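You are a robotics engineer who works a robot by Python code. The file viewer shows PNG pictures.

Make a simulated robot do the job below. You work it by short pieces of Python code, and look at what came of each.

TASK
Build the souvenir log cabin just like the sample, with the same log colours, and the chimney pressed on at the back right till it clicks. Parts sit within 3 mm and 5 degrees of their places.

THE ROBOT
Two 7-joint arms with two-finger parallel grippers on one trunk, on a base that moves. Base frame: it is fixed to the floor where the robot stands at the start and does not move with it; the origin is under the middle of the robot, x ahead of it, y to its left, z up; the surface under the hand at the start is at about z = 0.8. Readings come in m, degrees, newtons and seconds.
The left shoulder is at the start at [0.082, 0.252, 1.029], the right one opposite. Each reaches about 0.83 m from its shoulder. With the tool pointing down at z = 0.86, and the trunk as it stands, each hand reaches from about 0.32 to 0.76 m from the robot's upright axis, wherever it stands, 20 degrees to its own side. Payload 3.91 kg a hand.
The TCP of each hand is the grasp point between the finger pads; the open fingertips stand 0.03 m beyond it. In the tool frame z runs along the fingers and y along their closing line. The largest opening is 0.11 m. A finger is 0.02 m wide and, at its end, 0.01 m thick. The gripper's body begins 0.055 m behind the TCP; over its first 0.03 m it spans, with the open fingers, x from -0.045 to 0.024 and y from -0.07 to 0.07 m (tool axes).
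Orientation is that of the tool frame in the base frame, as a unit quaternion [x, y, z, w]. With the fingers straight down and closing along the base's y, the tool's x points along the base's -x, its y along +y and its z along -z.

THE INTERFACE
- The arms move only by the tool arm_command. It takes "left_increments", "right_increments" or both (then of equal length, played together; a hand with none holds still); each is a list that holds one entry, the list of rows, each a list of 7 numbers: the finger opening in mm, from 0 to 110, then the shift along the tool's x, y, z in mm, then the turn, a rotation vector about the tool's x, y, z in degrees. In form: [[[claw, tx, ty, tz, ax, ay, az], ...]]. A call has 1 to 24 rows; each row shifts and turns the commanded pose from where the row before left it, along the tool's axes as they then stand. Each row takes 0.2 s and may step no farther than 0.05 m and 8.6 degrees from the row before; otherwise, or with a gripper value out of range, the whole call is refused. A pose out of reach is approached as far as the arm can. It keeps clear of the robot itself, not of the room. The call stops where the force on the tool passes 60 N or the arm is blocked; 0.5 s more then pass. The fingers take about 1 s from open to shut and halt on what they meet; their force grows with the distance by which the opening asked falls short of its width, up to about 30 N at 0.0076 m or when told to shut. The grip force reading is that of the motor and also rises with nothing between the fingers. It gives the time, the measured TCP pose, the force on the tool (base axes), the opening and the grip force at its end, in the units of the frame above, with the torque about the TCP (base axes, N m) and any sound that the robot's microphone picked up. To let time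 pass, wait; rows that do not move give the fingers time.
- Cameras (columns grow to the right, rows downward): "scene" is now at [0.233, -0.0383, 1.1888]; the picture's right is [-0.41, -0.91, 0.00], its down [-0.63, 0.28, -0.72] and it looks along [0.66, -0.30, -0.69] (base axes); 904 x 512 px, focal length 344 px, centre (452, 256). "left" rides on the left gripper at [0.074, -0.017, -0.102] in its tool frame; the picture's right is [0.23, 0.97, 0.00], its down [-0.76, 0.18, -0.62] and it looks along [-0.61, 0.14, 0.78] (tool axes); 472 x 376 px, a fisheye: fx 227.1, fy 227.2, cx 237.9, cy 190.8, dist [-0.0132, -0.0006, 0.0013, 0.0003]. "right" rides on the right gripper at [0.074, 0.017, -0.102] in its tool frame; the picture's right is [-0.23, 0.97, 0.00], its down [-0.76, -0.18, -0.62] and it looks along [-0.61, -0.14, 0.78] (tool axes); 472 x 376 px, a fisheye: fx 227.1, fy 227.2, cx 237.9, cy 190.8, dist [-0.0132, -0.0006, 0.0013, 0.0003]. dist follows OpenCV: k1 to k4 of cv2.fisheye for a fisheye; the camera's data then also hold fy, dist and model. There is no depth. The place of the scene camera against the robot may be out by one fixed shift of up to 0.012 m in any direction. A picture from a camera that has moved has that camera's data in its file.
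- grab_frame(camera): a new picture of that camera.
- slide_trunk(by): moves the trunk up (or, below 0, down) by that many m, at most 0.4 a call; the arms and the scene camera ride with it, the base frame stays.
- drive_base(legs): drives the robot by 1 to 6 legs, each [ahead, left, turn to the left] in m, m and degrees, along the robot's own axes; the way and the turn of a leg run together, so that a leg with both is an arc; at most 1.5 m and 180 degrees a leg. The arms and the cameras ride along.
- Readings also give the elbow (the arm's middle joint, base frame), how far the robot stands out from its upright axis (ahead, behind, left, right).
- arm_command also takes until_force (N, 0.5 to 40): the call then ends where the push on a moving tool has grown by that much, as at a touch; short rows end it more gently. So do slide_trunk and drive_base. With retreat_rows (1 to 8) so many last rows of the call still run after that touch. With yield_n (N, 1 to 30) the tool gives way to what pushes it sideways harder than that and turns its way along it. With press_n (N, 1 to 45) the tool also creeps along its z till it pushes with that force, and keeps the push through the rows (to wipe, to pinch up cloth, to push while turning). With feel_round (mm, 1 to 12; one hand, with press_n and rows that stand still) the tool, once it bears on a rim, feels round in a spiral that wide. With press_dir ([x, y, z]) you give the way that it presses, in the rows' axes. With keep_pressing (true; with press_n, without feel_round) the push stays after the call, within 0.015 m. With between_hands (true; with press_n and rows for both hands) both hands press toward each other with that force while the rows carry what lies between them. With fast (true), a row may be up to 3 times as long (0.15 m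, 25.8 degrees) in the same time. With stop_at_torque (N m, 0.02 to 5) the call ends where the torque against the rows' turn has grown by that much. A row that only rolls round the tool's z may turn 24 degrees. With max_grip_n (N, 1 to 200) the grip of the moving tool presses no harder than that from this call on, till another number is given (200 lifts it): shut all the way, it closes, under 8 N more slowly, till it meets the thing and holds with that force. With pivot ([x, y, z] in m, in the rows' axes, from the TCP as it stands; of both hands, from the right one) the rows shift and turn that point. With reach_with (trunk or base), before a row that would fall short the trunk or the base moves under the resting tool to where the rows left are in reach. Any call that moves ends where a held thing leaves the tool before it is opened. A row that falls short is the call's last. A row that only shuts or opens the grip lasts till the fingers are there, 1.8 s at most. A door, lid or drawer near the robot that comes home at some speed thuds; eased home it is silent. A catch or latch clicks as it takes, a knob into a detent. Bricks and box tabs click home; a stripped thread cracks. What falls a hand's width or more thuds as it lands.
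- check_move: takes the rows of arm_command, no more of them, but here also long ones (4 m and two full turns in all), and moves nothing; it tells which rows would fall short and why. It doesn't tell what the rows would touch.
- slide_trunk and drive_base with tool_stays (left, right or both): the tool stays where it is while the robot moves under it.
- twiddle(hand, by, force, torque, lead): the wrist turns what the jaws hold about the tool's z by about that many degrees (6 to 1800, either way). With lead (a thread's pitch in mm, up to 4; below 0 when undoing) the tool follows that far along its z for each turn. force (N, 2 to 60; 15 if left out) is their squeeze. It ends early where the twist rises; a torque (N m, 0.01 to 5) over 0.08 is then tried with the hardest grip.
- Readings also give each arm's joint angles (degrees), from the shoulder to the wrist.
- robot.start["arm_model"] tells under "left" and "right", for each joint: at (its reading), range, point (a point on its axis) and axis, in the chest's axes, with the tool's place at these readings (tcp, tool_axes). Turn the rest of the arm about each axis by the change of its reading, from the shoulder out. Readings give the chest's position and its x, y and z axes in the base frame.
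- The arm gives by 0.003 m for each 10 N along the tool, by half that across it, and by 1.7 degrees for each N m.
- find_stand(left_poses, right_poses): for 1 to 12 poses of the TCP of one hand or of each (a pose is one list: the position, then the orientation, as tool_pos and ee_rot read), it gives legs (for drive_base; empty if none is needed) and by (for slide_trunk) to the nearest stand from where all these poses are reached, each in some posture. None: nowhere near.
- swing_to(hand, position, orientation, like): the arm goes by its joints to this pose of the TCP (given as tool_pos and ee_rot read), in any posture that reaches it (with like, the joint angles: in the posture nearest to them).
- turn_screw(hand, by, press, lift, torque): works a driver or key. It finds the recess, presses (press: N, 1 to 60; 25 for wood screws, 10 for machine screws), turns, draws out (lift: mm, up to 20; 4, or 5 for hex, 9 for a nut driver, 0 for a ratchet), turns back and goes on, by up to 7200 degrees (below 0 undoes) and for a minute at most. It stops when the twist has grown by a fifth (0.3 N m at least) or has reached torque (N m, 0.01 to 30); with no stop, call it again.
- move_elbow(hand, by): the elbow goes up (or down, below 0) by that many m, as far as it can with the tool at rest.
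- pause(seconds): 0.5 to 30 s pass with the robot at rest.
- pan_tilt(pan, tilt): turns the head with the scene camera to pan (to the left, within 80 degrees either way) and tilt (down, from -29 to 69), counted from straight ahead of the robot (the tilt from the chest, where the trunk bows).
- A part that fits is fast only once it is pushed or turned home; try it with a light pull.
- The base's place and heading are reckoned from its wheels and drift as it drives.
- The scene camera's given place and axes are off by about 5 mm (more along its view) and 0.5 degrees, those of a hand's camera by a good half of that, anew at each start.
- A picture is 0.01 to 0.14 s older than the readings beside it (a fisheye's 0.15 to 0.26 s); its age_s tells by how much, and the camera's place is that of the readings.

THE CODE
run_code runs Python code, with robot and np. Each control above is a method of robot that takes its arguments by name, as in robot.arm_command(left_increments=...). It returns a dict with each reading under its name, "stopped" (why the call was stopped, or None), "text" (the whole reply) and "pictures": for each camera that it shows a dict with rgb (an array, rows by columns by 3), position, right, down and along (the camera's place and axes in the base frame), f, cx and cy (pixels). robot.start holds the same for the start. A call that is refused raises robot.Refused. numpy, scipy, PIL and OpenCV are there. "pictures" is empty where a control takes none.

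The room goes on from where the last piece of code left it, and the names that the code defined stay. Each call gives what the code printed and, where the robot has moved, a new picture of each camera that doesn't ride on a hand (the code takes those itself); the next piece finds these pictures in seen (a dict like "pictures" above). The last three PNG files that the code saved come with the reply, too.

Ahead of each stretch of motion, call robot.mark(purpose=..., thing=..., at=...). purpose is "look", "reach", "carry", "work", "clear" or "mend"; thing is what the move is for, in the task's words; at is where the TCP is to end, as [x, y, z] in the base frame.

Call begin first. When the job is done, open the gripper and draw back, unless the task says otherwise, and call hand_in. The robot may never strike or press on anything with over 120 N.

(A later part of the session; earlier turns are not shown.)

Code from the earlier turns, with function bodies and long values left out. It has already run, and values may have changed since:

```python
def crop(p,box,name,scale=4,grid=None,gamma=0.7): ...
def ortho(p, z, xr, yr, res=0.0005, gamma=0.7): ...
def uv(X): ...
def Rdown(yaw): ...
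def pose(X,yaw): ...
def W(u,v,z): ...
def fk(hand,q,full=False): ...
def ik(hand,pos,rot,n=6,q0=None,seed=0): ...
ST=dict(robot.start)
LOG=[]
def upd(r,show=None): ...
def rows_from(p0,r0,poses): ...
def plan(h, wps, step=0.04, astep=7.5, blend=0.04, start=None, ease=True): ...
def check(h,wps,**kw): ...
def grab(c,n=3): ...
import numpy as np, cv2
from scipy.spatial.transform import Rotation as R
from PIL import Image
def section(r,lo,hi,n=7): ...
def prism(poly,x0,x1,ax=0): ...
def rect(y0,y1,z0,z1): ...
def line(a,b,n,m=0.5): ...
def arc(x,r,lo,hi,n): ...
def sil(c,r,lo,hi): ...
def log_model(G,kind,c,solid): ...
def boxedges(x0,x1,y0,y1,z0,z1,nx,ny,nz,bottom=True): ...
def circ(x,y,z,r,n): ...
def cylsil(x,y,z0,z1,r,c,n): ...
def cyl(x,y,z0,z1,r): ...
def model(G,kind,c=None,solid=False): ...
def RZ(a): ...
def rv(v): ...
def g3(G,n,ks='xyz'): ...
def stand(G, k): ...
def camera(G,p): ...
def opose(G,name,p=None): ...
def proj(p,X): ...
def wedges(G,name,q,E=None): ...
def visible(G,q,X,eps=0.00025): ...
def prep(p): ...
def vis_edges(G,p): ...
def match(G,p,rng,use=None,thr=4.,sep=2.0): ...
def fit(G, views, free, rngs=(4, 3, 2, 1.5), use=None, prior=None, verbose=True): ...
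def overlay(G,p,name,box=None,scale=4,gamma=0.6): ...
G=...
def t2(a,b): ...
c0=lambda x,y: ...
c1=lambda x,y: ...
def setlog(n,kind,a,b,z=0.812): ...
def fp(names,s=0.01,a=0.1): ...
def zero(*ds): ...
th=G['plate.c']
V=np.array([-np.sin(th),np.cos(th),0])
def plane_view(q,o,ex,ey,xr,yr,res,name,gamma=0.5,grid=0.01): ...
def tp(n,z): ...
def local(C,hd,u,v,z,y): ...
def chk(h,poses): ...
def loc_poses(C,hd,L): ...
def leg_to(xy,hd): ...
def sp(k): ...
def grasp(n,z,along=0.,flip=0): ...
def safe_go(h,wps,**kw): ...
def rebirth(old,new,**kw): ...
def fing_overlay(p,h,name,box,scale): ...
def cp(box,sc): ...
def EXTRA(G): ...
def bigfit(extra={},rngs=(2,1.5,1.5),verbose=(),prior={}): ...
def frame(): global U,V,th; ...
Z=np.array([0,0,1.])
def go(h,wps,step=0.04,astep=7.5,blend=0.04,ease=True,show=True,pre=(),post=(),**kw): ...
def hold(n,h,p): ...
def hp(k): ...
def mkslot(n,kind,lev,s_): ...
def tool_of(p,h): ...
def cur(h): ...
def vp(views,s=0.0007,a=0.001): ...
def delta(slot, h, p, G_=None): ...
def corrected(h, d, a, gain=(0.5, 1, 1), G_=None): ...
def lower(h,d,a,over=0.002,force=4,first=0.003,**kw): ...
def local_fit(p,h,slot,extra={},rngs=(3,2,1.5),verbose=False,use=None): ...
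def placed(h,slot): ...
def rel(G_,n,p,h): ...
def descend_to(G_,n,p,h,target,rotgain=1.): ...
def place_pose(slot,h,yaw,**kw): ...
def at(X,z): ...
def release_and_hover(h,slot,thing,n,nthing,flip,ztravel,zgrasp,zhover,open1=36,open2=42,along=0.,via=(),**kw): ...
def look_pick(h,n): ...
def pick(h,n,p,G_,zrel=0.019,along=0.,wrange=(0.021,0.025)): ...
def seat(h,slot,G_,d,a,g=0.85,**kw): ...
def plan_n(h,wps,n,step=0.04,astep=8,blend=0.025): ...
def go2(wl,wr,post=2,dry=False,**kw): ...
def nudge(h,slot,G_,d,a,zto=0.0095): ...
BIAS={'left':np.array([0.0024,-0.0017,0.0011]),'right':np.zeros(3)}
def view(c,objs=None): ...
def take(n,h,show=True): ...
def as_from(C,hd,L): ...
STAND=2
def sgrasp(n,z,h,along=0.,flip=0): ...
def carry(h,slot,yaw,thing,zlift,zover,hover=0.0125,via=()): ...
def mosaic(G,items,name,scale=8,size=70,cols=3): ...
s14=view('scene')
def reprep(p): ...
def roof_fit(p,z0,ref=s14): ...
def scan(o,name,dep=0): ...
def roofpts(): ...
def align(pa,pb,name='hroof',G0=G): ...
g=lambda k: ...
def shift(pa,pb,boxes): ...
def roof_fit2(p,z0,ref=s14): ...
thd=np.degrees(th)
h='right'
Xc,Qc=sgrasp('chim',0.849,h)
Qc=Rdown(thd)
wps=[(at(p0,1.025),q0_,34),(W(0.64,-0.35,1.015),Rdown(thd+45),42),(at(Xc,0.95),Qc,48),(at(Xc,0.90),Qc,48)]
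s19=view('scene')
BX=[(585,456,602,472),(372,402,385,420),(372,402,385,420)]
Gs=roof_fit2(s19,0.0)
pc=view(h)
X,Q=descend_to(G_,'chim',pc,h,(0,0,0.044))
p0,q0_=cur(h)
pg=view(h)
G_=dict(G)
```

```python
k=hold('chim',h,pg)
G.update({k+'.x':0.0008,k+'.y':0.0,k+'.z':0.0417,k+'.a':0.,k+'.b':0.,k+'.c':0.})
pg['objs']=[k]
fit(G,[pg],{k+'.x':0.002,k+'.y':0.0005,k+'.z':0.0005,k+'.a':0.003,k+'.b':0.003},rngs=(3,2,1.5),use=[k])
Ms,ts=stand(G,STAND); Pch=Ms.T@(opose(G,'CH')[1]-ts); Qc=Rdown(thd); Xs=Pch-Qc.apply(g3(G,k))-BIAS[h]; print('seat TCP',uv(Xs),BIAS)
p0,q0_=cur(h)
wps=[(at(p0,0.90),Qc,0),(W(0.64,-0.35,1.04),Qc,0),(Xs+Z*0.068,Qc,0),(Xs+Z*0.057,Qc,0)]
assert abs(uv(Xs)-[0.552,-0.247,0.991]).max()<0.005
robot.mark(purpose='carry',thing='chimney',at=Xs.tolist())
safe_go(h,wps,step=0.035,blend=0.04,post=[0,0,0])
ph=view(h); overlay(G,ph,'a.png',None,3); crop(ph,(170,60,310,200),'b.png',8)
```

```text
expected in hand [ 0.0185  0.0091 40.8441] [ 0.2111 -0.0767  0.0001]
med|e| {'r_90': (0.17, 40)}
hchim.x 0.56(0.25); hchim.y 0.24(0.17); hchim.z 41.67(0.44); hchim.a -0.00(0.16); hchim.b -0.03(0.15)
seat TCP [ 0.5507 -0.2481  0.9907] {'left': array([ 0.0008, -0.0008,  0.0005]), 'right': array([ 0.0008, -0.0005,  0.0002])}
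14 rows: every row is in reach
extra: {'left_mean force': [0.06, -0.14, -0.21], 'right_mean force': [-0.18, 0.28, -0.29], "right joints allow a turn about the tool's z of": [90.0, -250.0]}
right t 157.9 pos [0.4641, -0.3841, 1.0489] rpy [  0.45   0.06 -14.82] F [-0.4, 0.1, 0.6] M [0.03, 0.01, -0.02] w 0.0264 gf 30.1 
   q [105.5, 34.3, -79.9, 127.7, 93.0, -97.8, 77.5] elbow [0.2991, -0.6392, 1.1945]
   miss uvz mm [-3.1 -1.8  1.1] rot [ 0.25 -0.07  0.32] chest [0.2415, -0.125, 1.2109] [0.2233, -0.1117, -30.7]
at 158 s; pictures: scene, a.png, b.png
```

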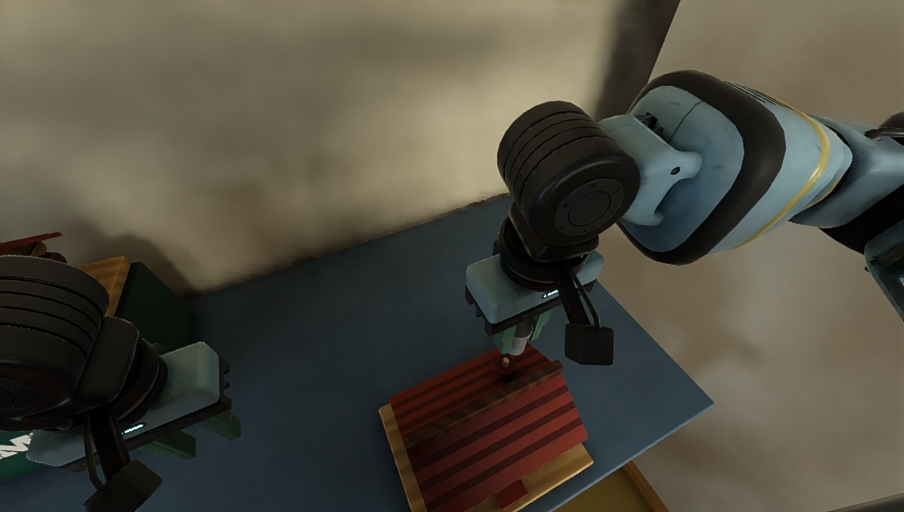

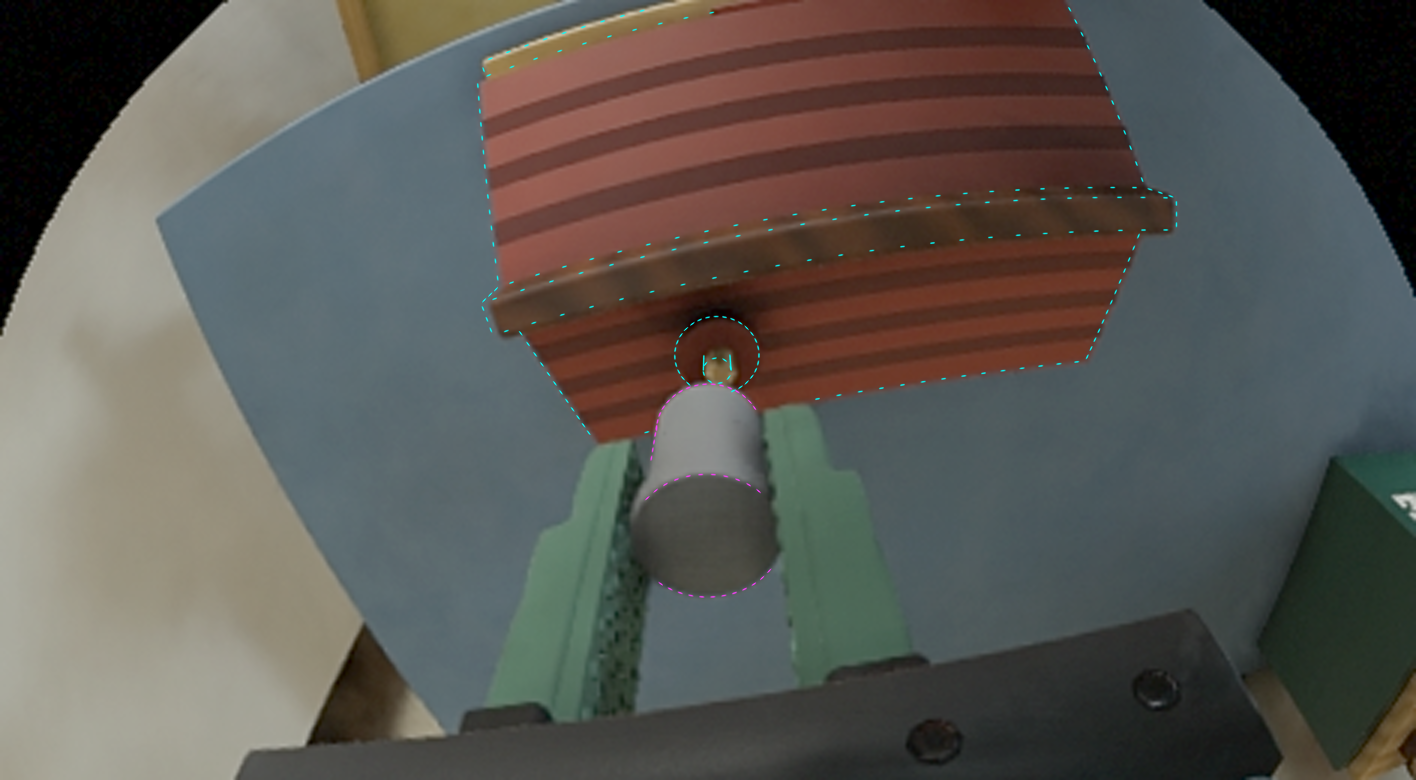

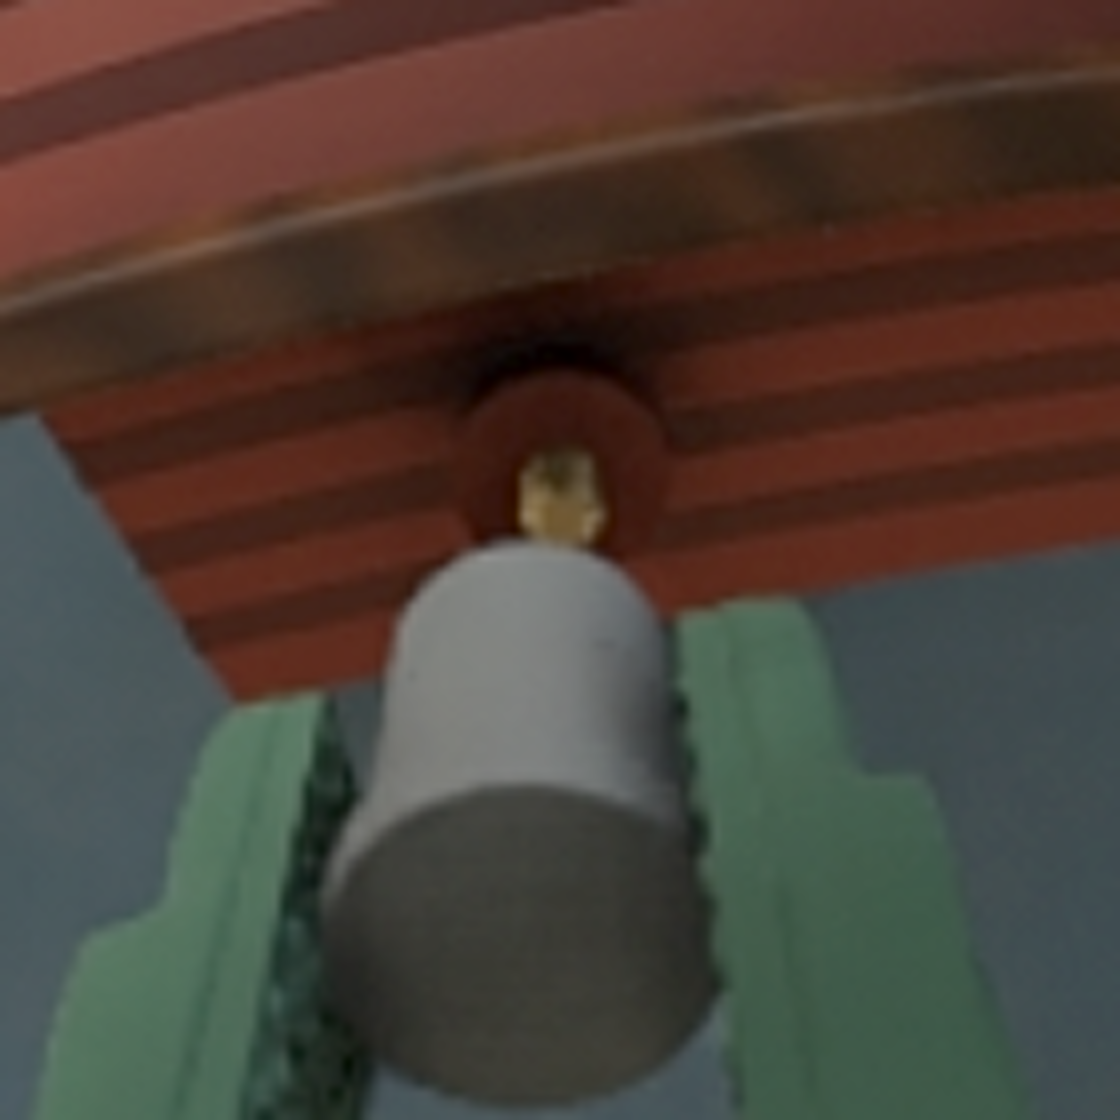

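```python
def ch_fit(p,free_ch=True,name='a.png'):
    G_=dict(G); k='hchim'
    fr={**vp([p],0.003,0.002)}
    if free_ch: fr.update({k+'.x':0.001,k+'.y':0.0005,k+'.z':0.0003,k+'.a':0.01,k+'.b':0.02})
    fit(G_,[p],fr,rngs=(3,2,1.5),use=['ROOF',k])
    M,t=opose(G_,k,p); Ms_,ts_=opose(G_,'CH'); Mp,_=opose(G_,'plate')
    d=Mp.T@(t-ts_); ax=Mp.T@np.cross(Ms_[:,2],M[:,2]); print(p['id'],'chimney-seat uvz mm',(d*1000).round(2),'tilt',np.degrees(ax).round(2))
    overlay(G_,p,name,(150,40,330,210),7); return G_,d,ax
for i in range(2):
    ph=view(h); G_,d,a=ch_fit(ph)
s20=view('scene'); crop(s20,(470,310,570,400),'b.png',10)
```

```text
med|e| {'r_92': (0.24, 215)}
r_92.x -0.67(0.38); r_92.y -0.75(0.47); r_92.z 0.12(0.33); r_92.a -0.02(0.10); r_92.b -0.03(0.10); r_92.c -0.03(0.08); hchim.x 0.64(0.23); hchim.y 0.26(0.18); hchim.z 41.72(0.27); hchim.a -0.08(0.37); hchim.b -0.03(0.33)
r_92 chimney-seat uvz mm [-4.36 -2.3  57.97] tilt [ 0.29 -0.1  -0.  ]
med|e| {'r_93': (0.26, 220)}
r_93.x -0.72(0.38); r_93.y -0.75(0.47); r_93.z 0.10(0.33); r_93.a -0.02(0.10); r_93.b -0.04(0.10); r_93.c -0.02(0.08); hchim.x 0.63(0.23); hchim.y 0.28(0.18); hchim.z 41.71(0.27); hchim.a -0.06(0.36); hchim.b -0.05(0.32)
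r_93 chimney-seat uvz mm [-4.39 -2.3  57.96] tilt [ 0.27 -0.09 -0.  ]
at 158 s; pictures: a.png, b.png
```

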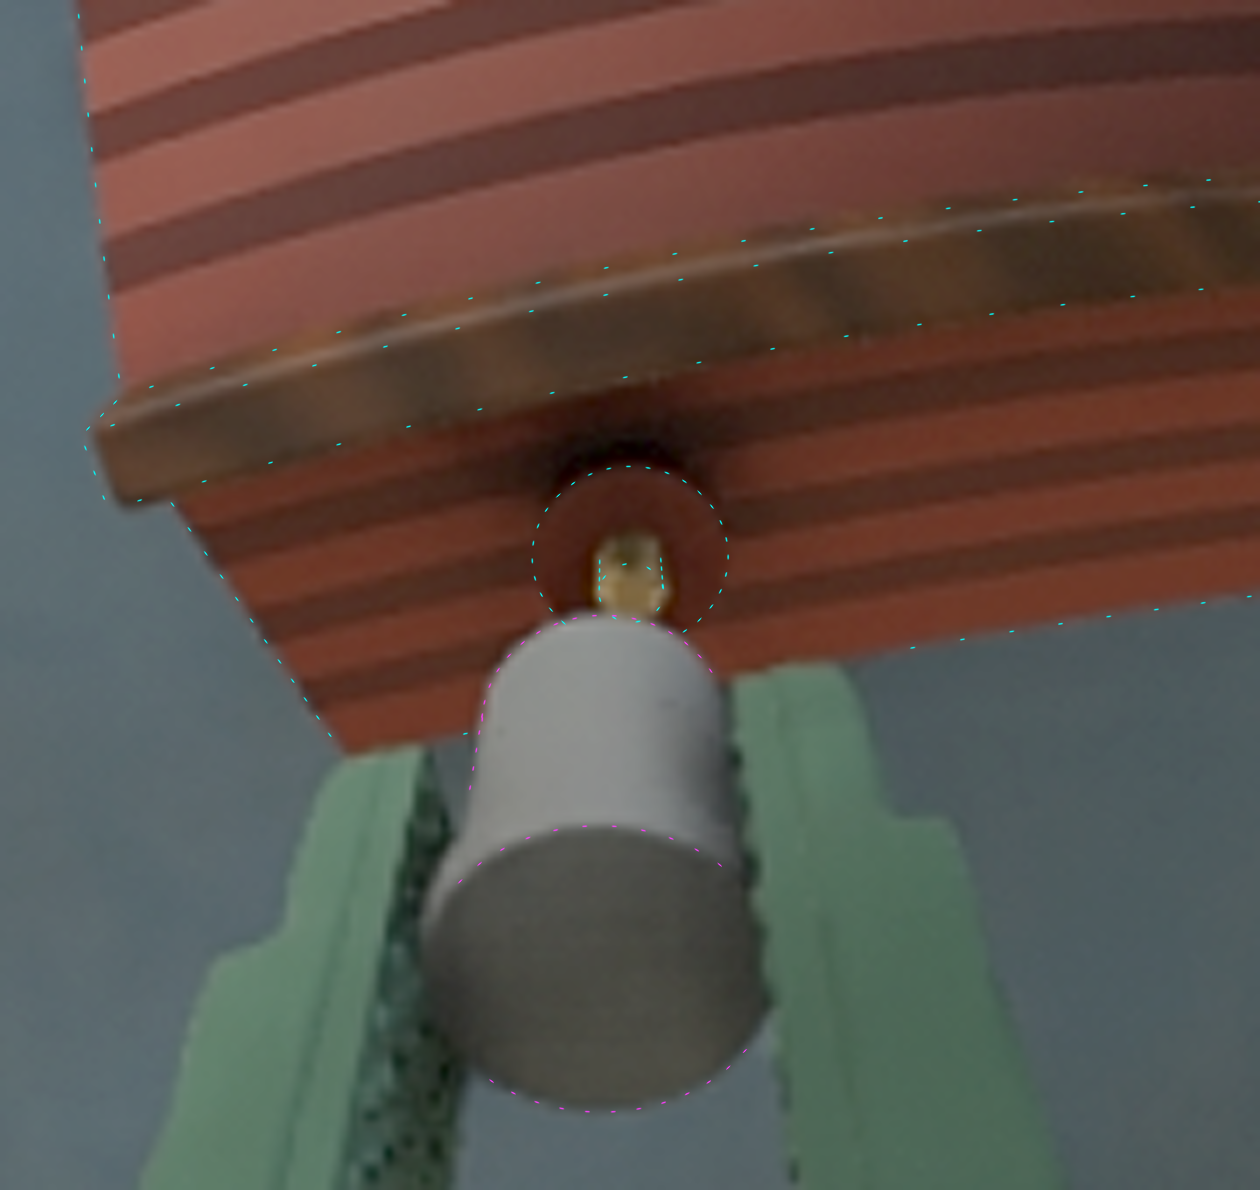

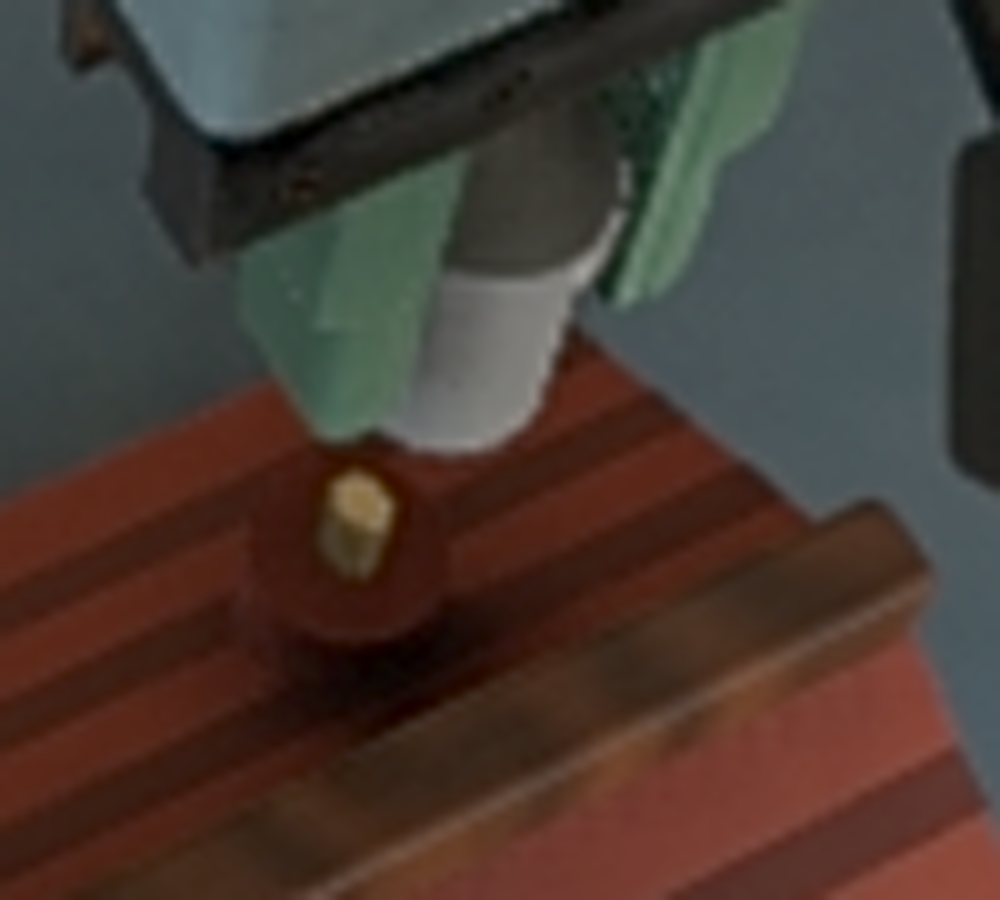

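```python
def ch_target(d,a):
    p,q=cur(h); Mp=stand(G,STAND)[0].T@opose(G,'plate')[0]; c=p+q.apply(g3(G,'hchim')); dq=R.from_rotvec(-Mp@a)
    return c-Mp@d+dq.apply(p-c),dq*q
Xs,Q=ch_target(d,a*0.7); print(uv(Xs))
robot.mark(purpose='carry',thing='chimney',at=Xs.tolist())
go(h,[(Xs+Z*0.035,Q,0),(Xs+Z*0.0195,Q,0)],step=0.012,blend=0.005,post=[0,0,0])
ph=view(h); G_,d,a=ch_fit(ph)
s21=view('scene'); crop(s21,(470,310,570,400),'b.png',10)
```

```text
[ 0.5521 -0.2475  0.9908]
extra: {'left_mean force': [0.22, 0.02, -0.08], 'right_mean force': [-0.05, -0.23, 0.11], "right joints allow a turn about the tool's z of": [90.0, -250.0]}
right t 159.6 pos [0.4708, -0.3823, 1.0118] rpy [  0.47  -0.05 -14.82] F [-0.5, -0.9, 1.1] M [0.02, -0.01, 0.05] w 0.0264 gf 30.2 
   q [101.5, 33.8, -83.2, 126.7, 86.9, -95.4, 76.5] elbow [0.297, -0.6368, 1.1748]
   miss uvz mm [0.4 1.4 1.8] rot [ 0.22 -0.05 -0.01] chest [0.2416, -0.1251, 1.2109] [0.2233, -0.1117, -30.7]
med|e| {'r_95': (0.24, 169)}
r_95.x 0.48(0.31); r_95.y -2.28(0.45); r_95.z -1.27(0.26); r_95.a -0.02(0.10); r_95.b -0.04(0.09); r_95.c -0.03(0.08); hchim.x 0.70(0.24); hchim.y 0.26(0.18); hchim.z 41.71(0.28); hchim.a -0.07(0.39); hchim.b -0.17(0.34)
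r_95 chimney-seat uvz mm [ 1.93  0.39 19.97] tilt [ 0.31  0.05 -0.  ]
at 160 s; pictures: scene, a.png, b.png
```

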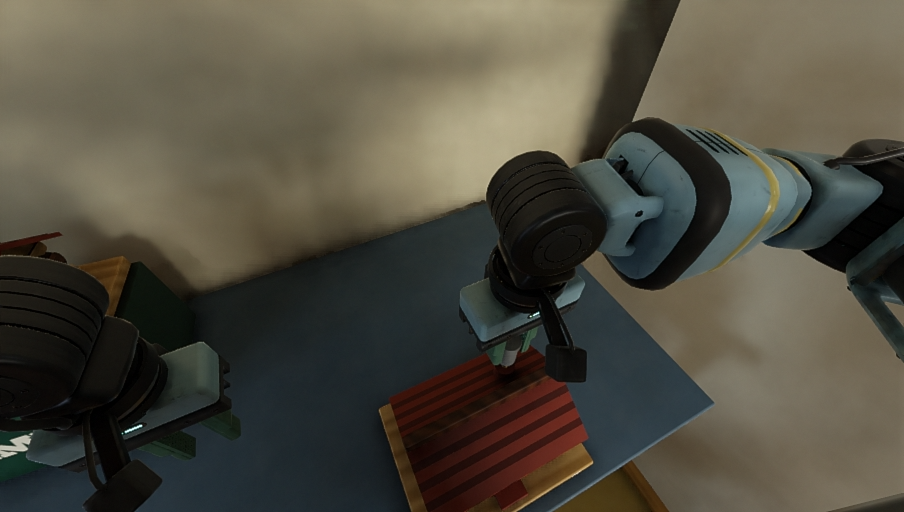

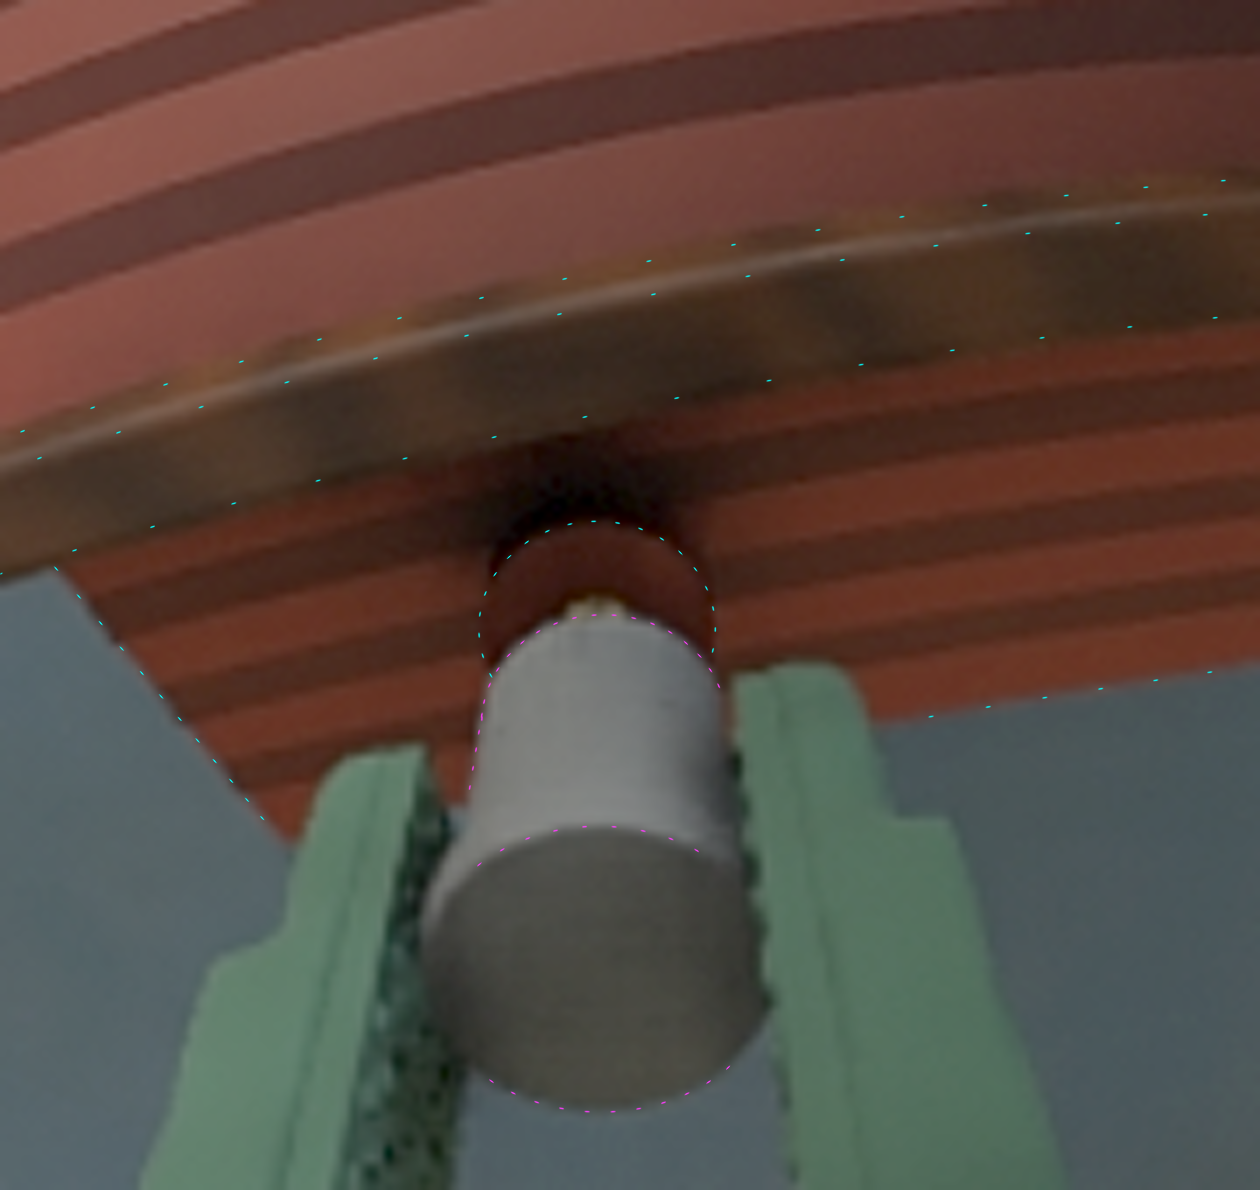

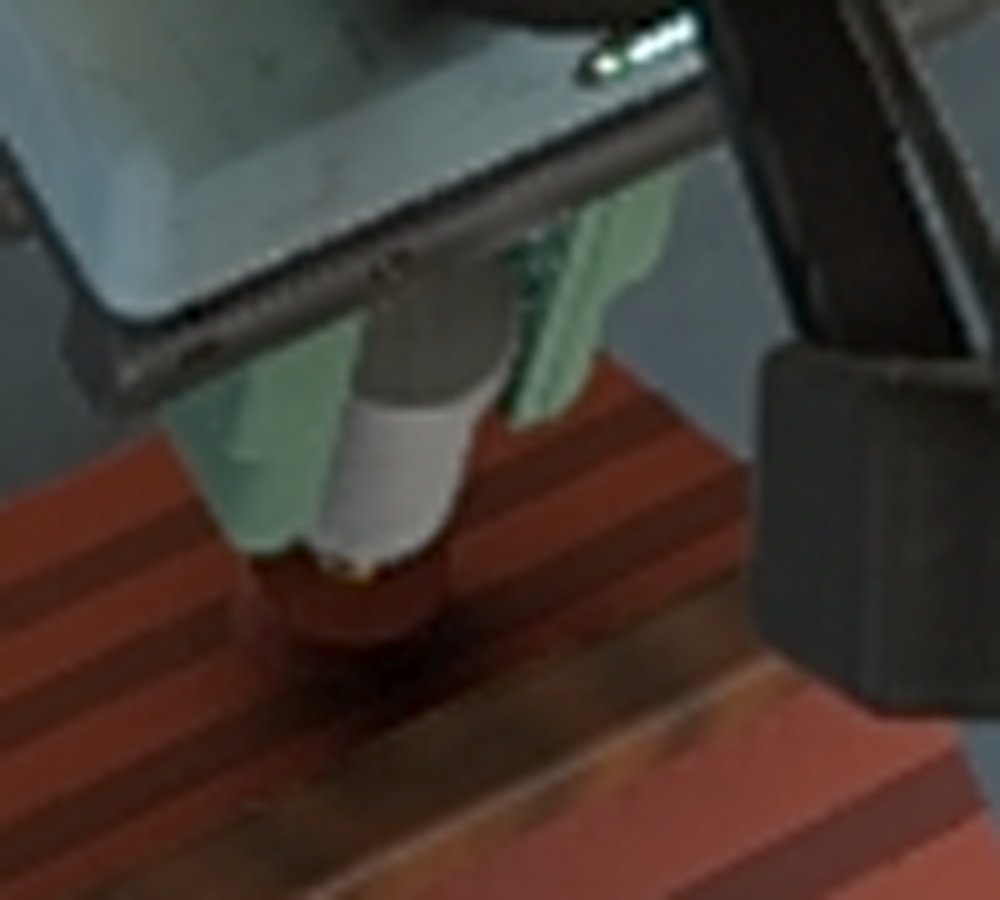

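```python
Xs,Q=ch_target(d*[0.85,0.85,1],a*0.5); print(uv(Xs))
robot.mark(purpose='carry',thing='chimney',at=Xs.tolist())
r=go(h,[(Xs+Z*0.0175,Q,0),(Xs-Z*0.001,Q,0)],step=0.002,blend=0.0003,ease=False,until_force=4,post=[0,0])
ph=view(h); G_,d,a=ch_fit(ph)
s22=view('scene'); crop(s22,(470,310,570,400),'b.png',10)
```

```text
[ 0.5508 -0.2463  0.9921]
extra: {'left_mean force': [0.2, 0.13, 0.28], 'right_mean force': [0.85, 0.29, 2.62], "right joints allow a turn about the tool's z of": [100.0, -250.0], 'heard': 'snap'}
right t 162.4 pos [0.4689, -0.3819, 0.9901] rpy [ -0.01   0.11 -14.82] F [0.5, -0.2, 2.5] M [0.01, 0.01, 0.01] w 0.0264 gf 29.9 
   q [99.4, 33.8, -85.0, 126.7, 83.7, -94.5, 76.4] elbow [0.2974, -0.6374, 1.159]
   miss uvz mm [-0.  -0.8 -1.2] rot [-0.21  0.07 -0.05] chest [0.2416, -0.1251, 1.2109] [0.2233, -0.1117, -30.7]
med|e| {'r_97': (0.24, 139)}
r_97.x 1.13(0.27); r_97.y -1.78(0.45); r_97.z 0.24(0.25); r_97.a -0.03(0.10); r_97.b -0.02(0.09); r_97.c 0.03(0.08); hchim.x 0.63(0.52); hchim.y 0.31(0.29); hchim.z 41.71(0.28); hchim.a -0.00(0.42); hchim.b -0.19(0.62)
r_97 chimney-seat uvz mm [ 0.78 -0.16 -0.69] tilt [-0.13  0.13  0.  ]
at 162 s; pictures: scene, a.png, b.png
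```

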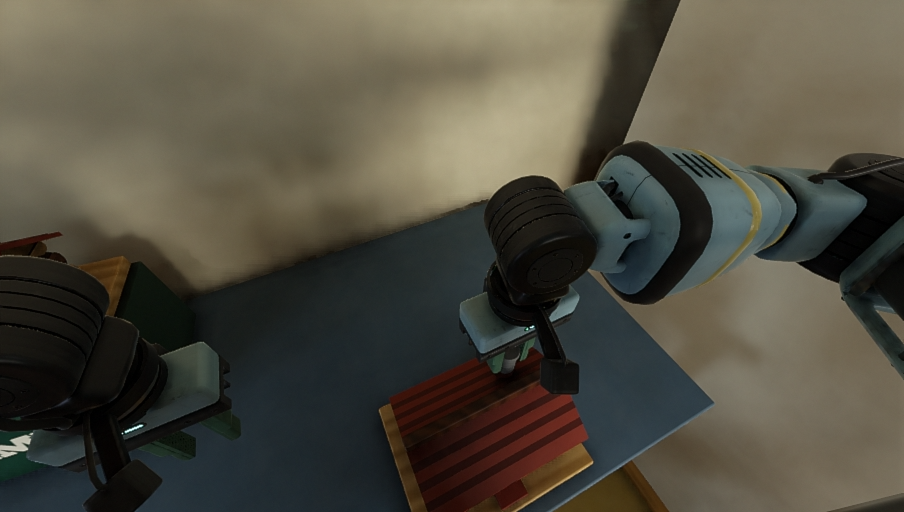

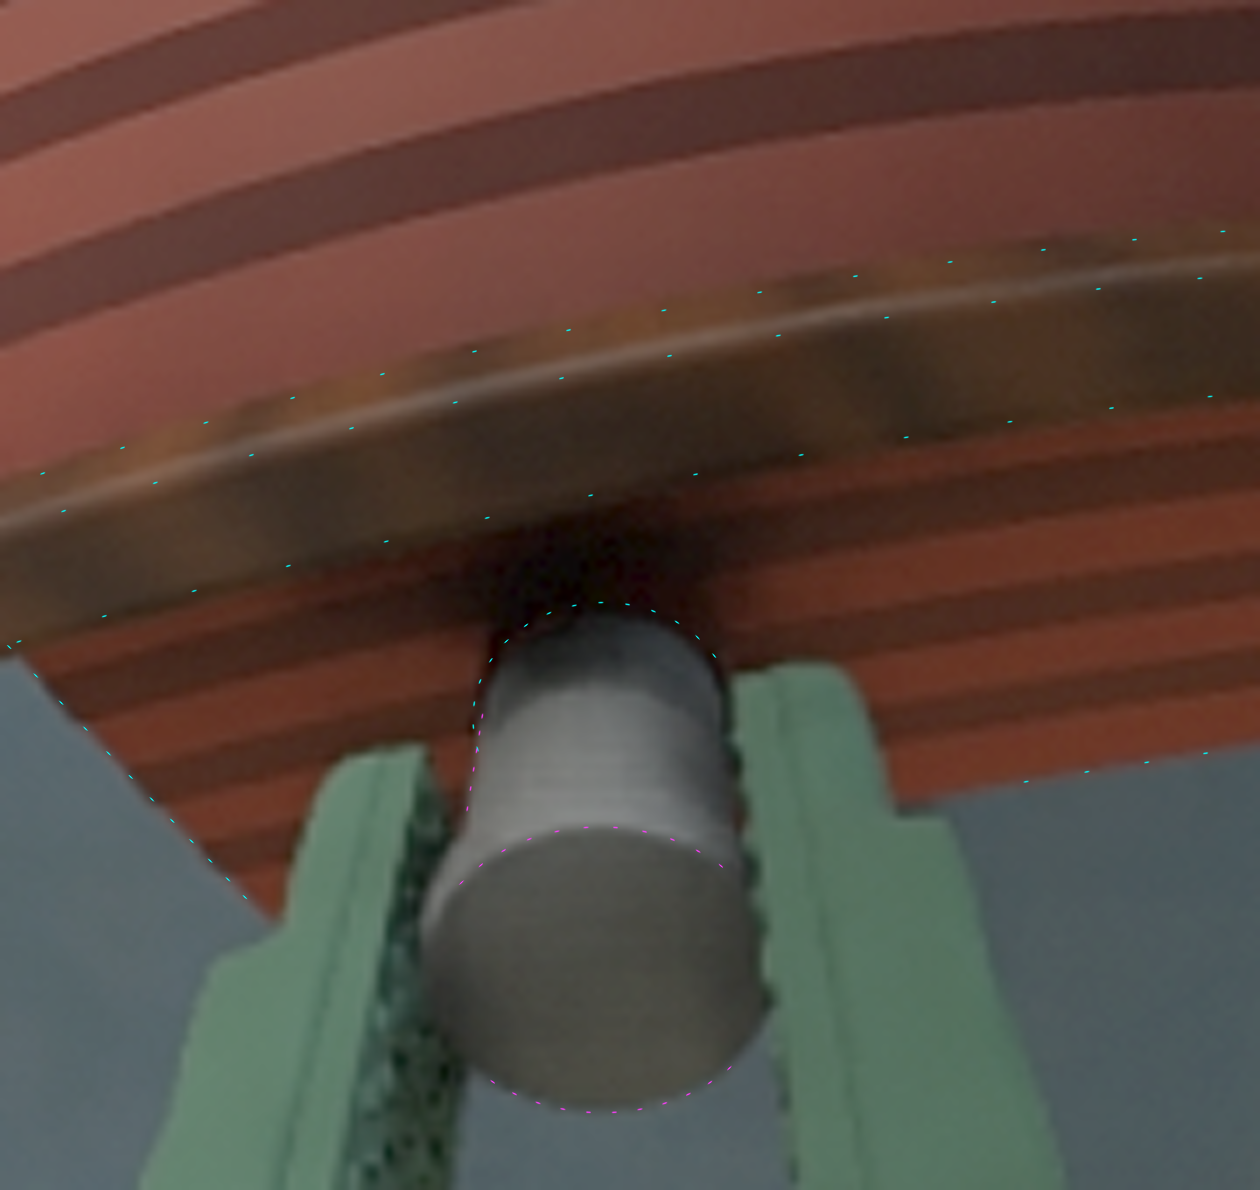

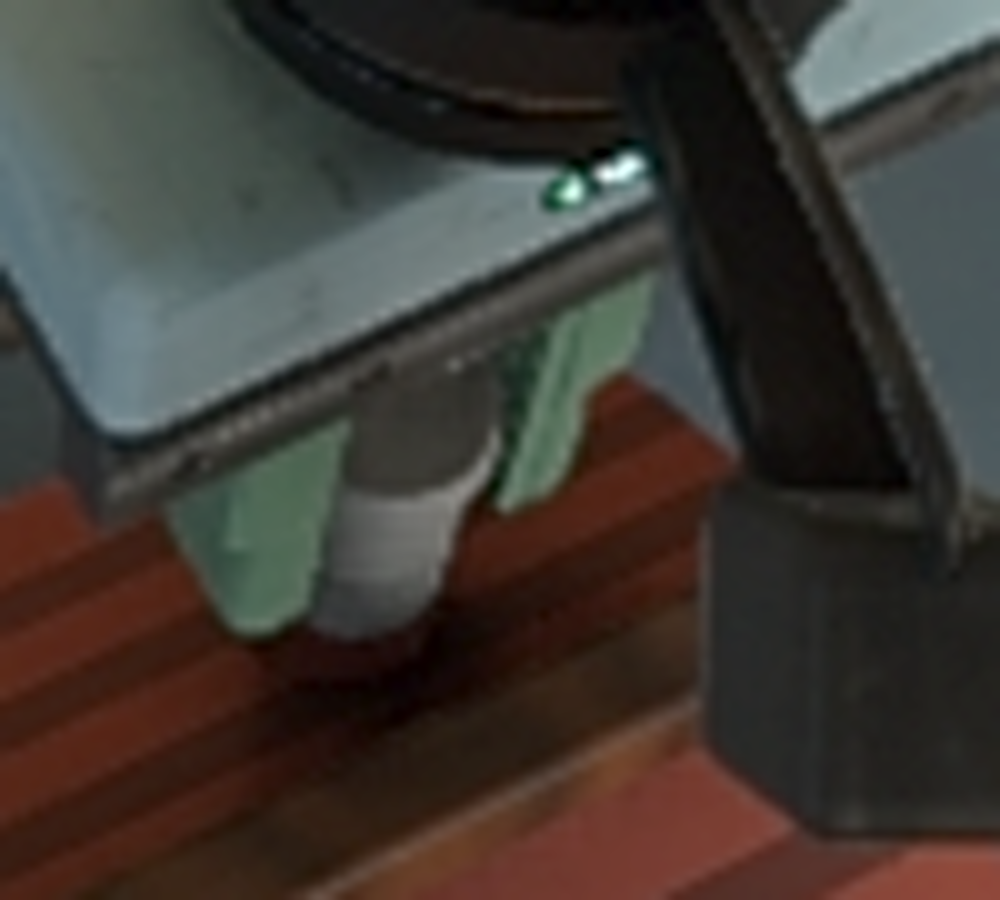

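```python
print(LOG[-1]['text'][-200:])
pl0=view('left'); pA=ph; sA=s22
robot.mark(purpose='work',thing='chimney',at=[0.4689,-0.3819,0.9895])
r=upd(robot.arm_command(right_increments=[[[0,0,0,0,0,0,0]]*5],press_n=12),h); print(r['text'][-300:])
ph=view(h); G_,d,a=ch_fit(ph); pB=ph
pl1=view('left'); crop(pl1,(0,0,160,110),'b.png',8)
```

```text
0.41, 0.28, 0.59, 0.476]
chest position: [0.2416, -0.1251, 1.2109]
chest axes: [[0.8146, -0.4825, -0.3219], [0.5096, 0.8604, -0.0001], [0.277, -0.164, 0.9468]]
head pan, tilt: [-9.9, 47.9]
heard: snap
extra: {'left_mean force': [0.09, 0.01, -0.1], 'right_mean force': [-0.12, -0.59, 10.46], "right joints allow a turn about the tool's z of": [100.0, -250.0]}
right t 163.9 pos [0.469, -0.382, 0.9899] rpy [  0.11   0.01 -14.82] F [1.0, 1.6, 10.3] M [0.1, 0.06, -0.05] w 0.0264 gf 29.9 
   q [99.4, 33.9, -85.0, 126.7, 83.5, -94.4, 76.4] elbow [0.2975, -0.6375, 1.1612]
50.0]
trunk travel left (down, up): [-0.461, 0.053]
robot x, y, heading: [0.2234, -0.1117, -30.7]
stands out: [0.41, 0.28, 0.59, 0.476]
chest position: [0.2415, -0.125, 1.2109]
chest axes: [[0.8146, -0.4825, -0.3219], [0.5096, 0.8604, -0.0001], [0.277, -0.1639, 0.9468]]
head pan, tilt: [-10.0, 47.9]
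med|e| {'r_100': (0.26, 143)}
r_100.x -0.03(0.27); r_100.y -1.79(0.45); r_100.z -0.76(0.25); r_100.a -0.03(0.10); r_100.b -0.02(0.09); r_100.c -0.02(0.08); hchim.x 0.62(0.52); hchim.y 0.29(0.29); hchim.z 41.70(0.28); hchim.a -0.03(0.42); hchim.b -0.19(0.62)
r_100 chimney-seat uvz mm [ 0.94 -0.34 -0.8 ] tilt [-0.05  0.04  0.  ]
at 164 s; pictures: scene, a.png, b.png
```

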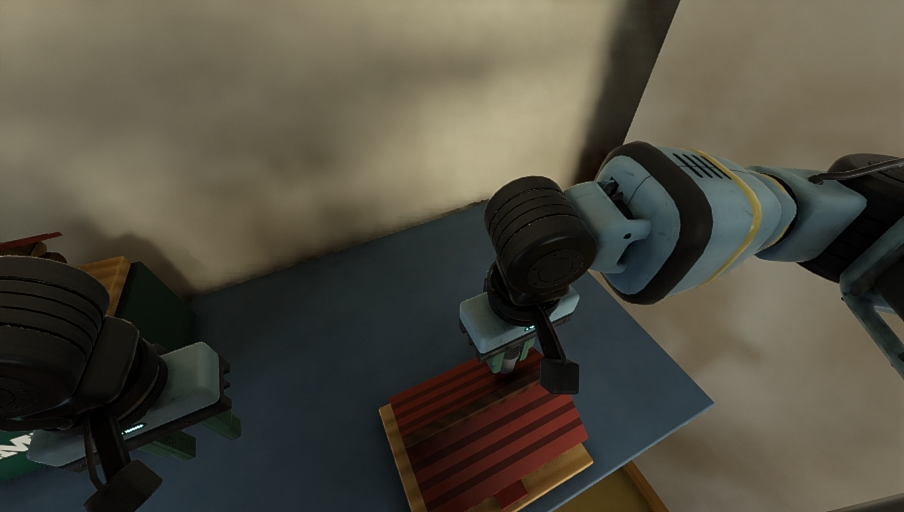

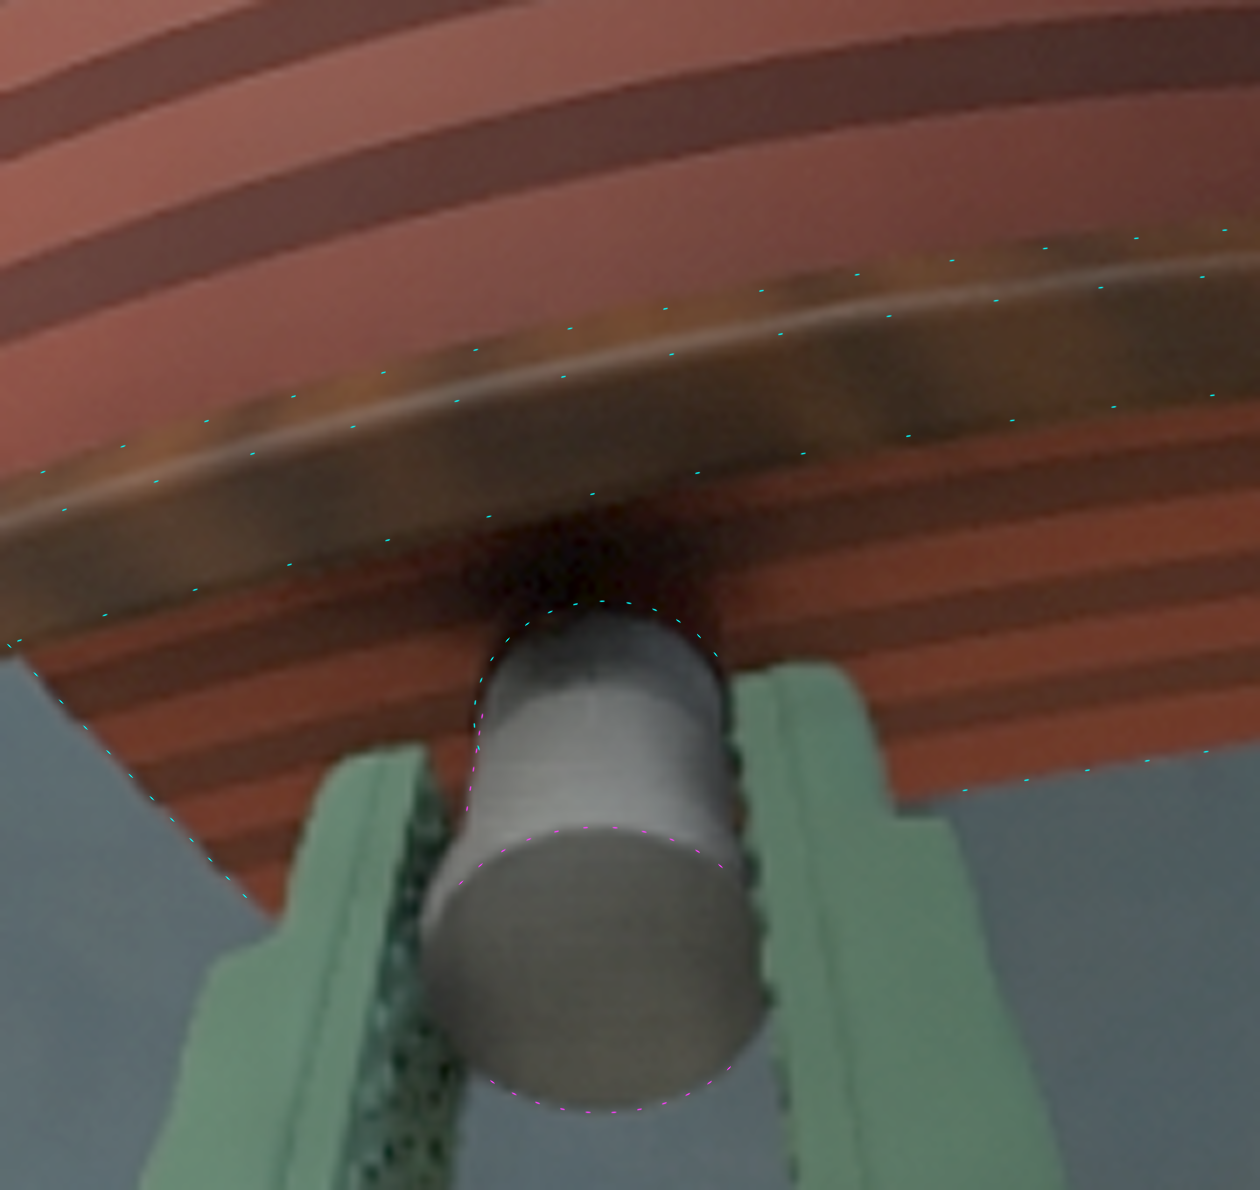

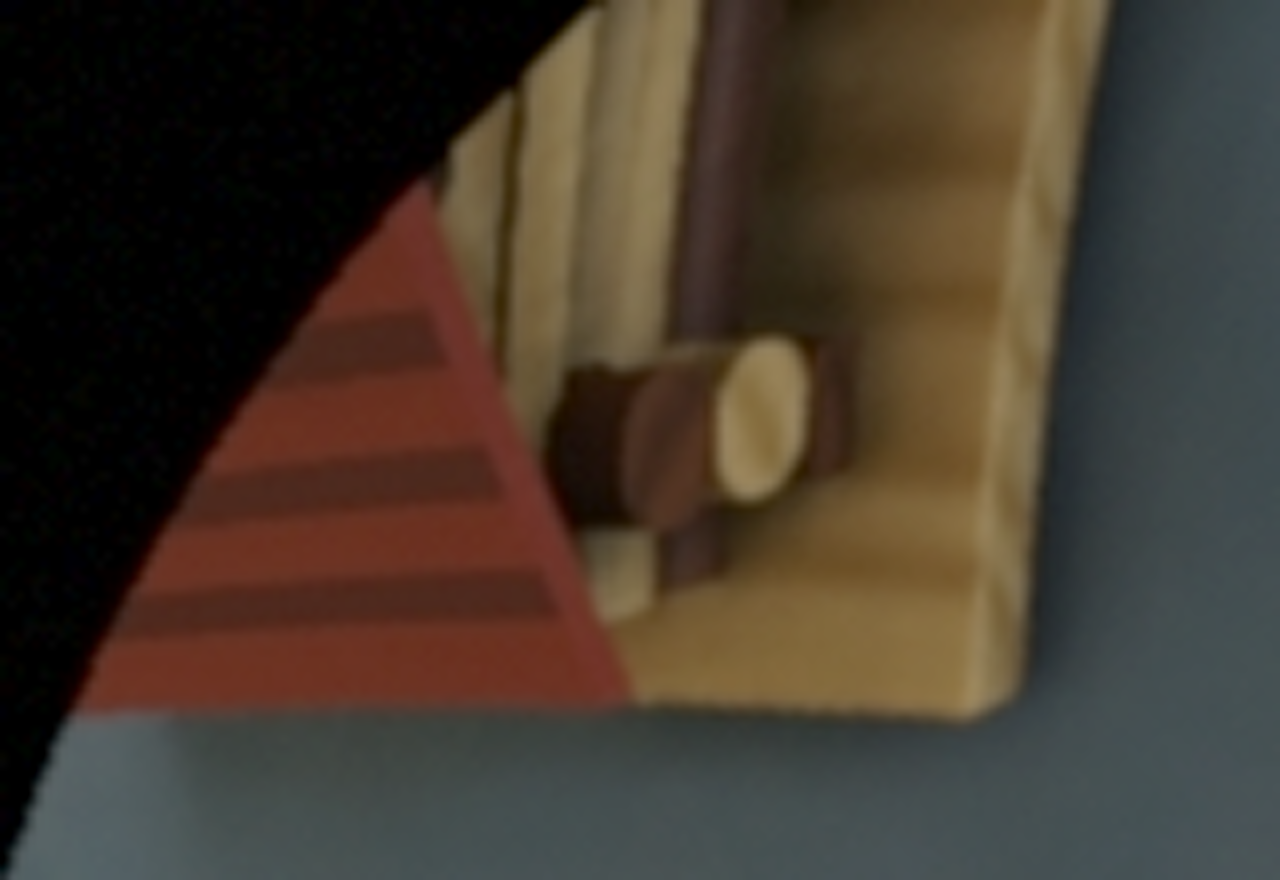

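```python
r=upd(robot.pause(seconds=0.5),h); f=r['right_mean force'][2]
up=2.0+max(f,0)*0.3*0.5
robot.mark(purpose='work',thing='chimney',at=[0.469,-0.382,0.992])
r=upd(robot.arm_command(right_increments=[[[0,0,0,-up/2,0,0,0]]*2+[[0]*7]*4]),h)
ph=view(h); G_,d,a=ch_fit(ph); pC=ph
pl2=view('left'); sC=view('scene')
def ana(pa,pb,box,name,sc):
    g=lambda p:(p['rgb'].astype(float).mean(2)/p['rgb'].mean())**0.7*110
    x0,y0,x1,y1=box; im=np.dstack([g(pa),g(pb),g(pb)]).clip(0,255).astype(np.uint8)[y0:y1,x0:x1]
    Image.fromarray(cv2.resize(im,None,fx=sc,fy=sc,interpolation=cv2.INTER_CUBIC)).save(name)
ana(pB,pC,(0,0,472,260),'b.png',3); ana(pl1,pl2,(0,0,160,110),'c.png',8)
```

```text
extra: {'left_mean force': [-0.08, -0.44, 0.07], 'right_mean force': [0.55, 0.59, 9.81]}
right t 164.4 pos [0.4689, -0.3821, 0.9899] rpy [  0.    0.  -14.7] F [0.8, 1.1, 9.7] M [0.04, 0.05, 0.02] w 0.0264 gf 29.4 
   q [99.3, 33.9, -85.0, 126.7, 83.5, -94.4, 76.4] elbow [0.2975, -0.6375, 1.1612]
extra: {'left_mean force': [0.2, 0.33, -0.06], 'right_mean force': [1.08, -1.05, 5.09], "right joints allow a turn about the tool's z of": [100.0, -250.0]}
right t 165.7 pos [0.4687, -0.3817, 0.9901] rpy [  0.     0.   -14.82] F [1.6, -0.6, 5.2] M [0.0, 0.0, -0.06] w 0.0264 gf 29.5 
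   q [99.4, 33.8, -85.0, 126.8, 83.4, -94.5, 76.6] elbow [0.3002, -0.6397, 1.159]
med|e| {'r_102': (0.24, 140)}
r_102.x 0.96(0.27); r_102.y -0.81(0.44); r_102.z -0.90(0.25); r_102.a -0.02(0.10); r_102.b -0.04(0.09); r_102.c -0.01(0.08); hchim.x 0.64(0.52); hchim.y 0.29(0.29); hchim.z 41.71(0.28); hchim.a -0.00(0.42); hchim.b -0.24(0.62)
r_102 chimney-seat uvz mm [ 0.94 -0.17 -0.7 ] tilt [-0.2   0.08  0.  ]
at 166 s; pictures: scene, a.png, b.png, c.png
```

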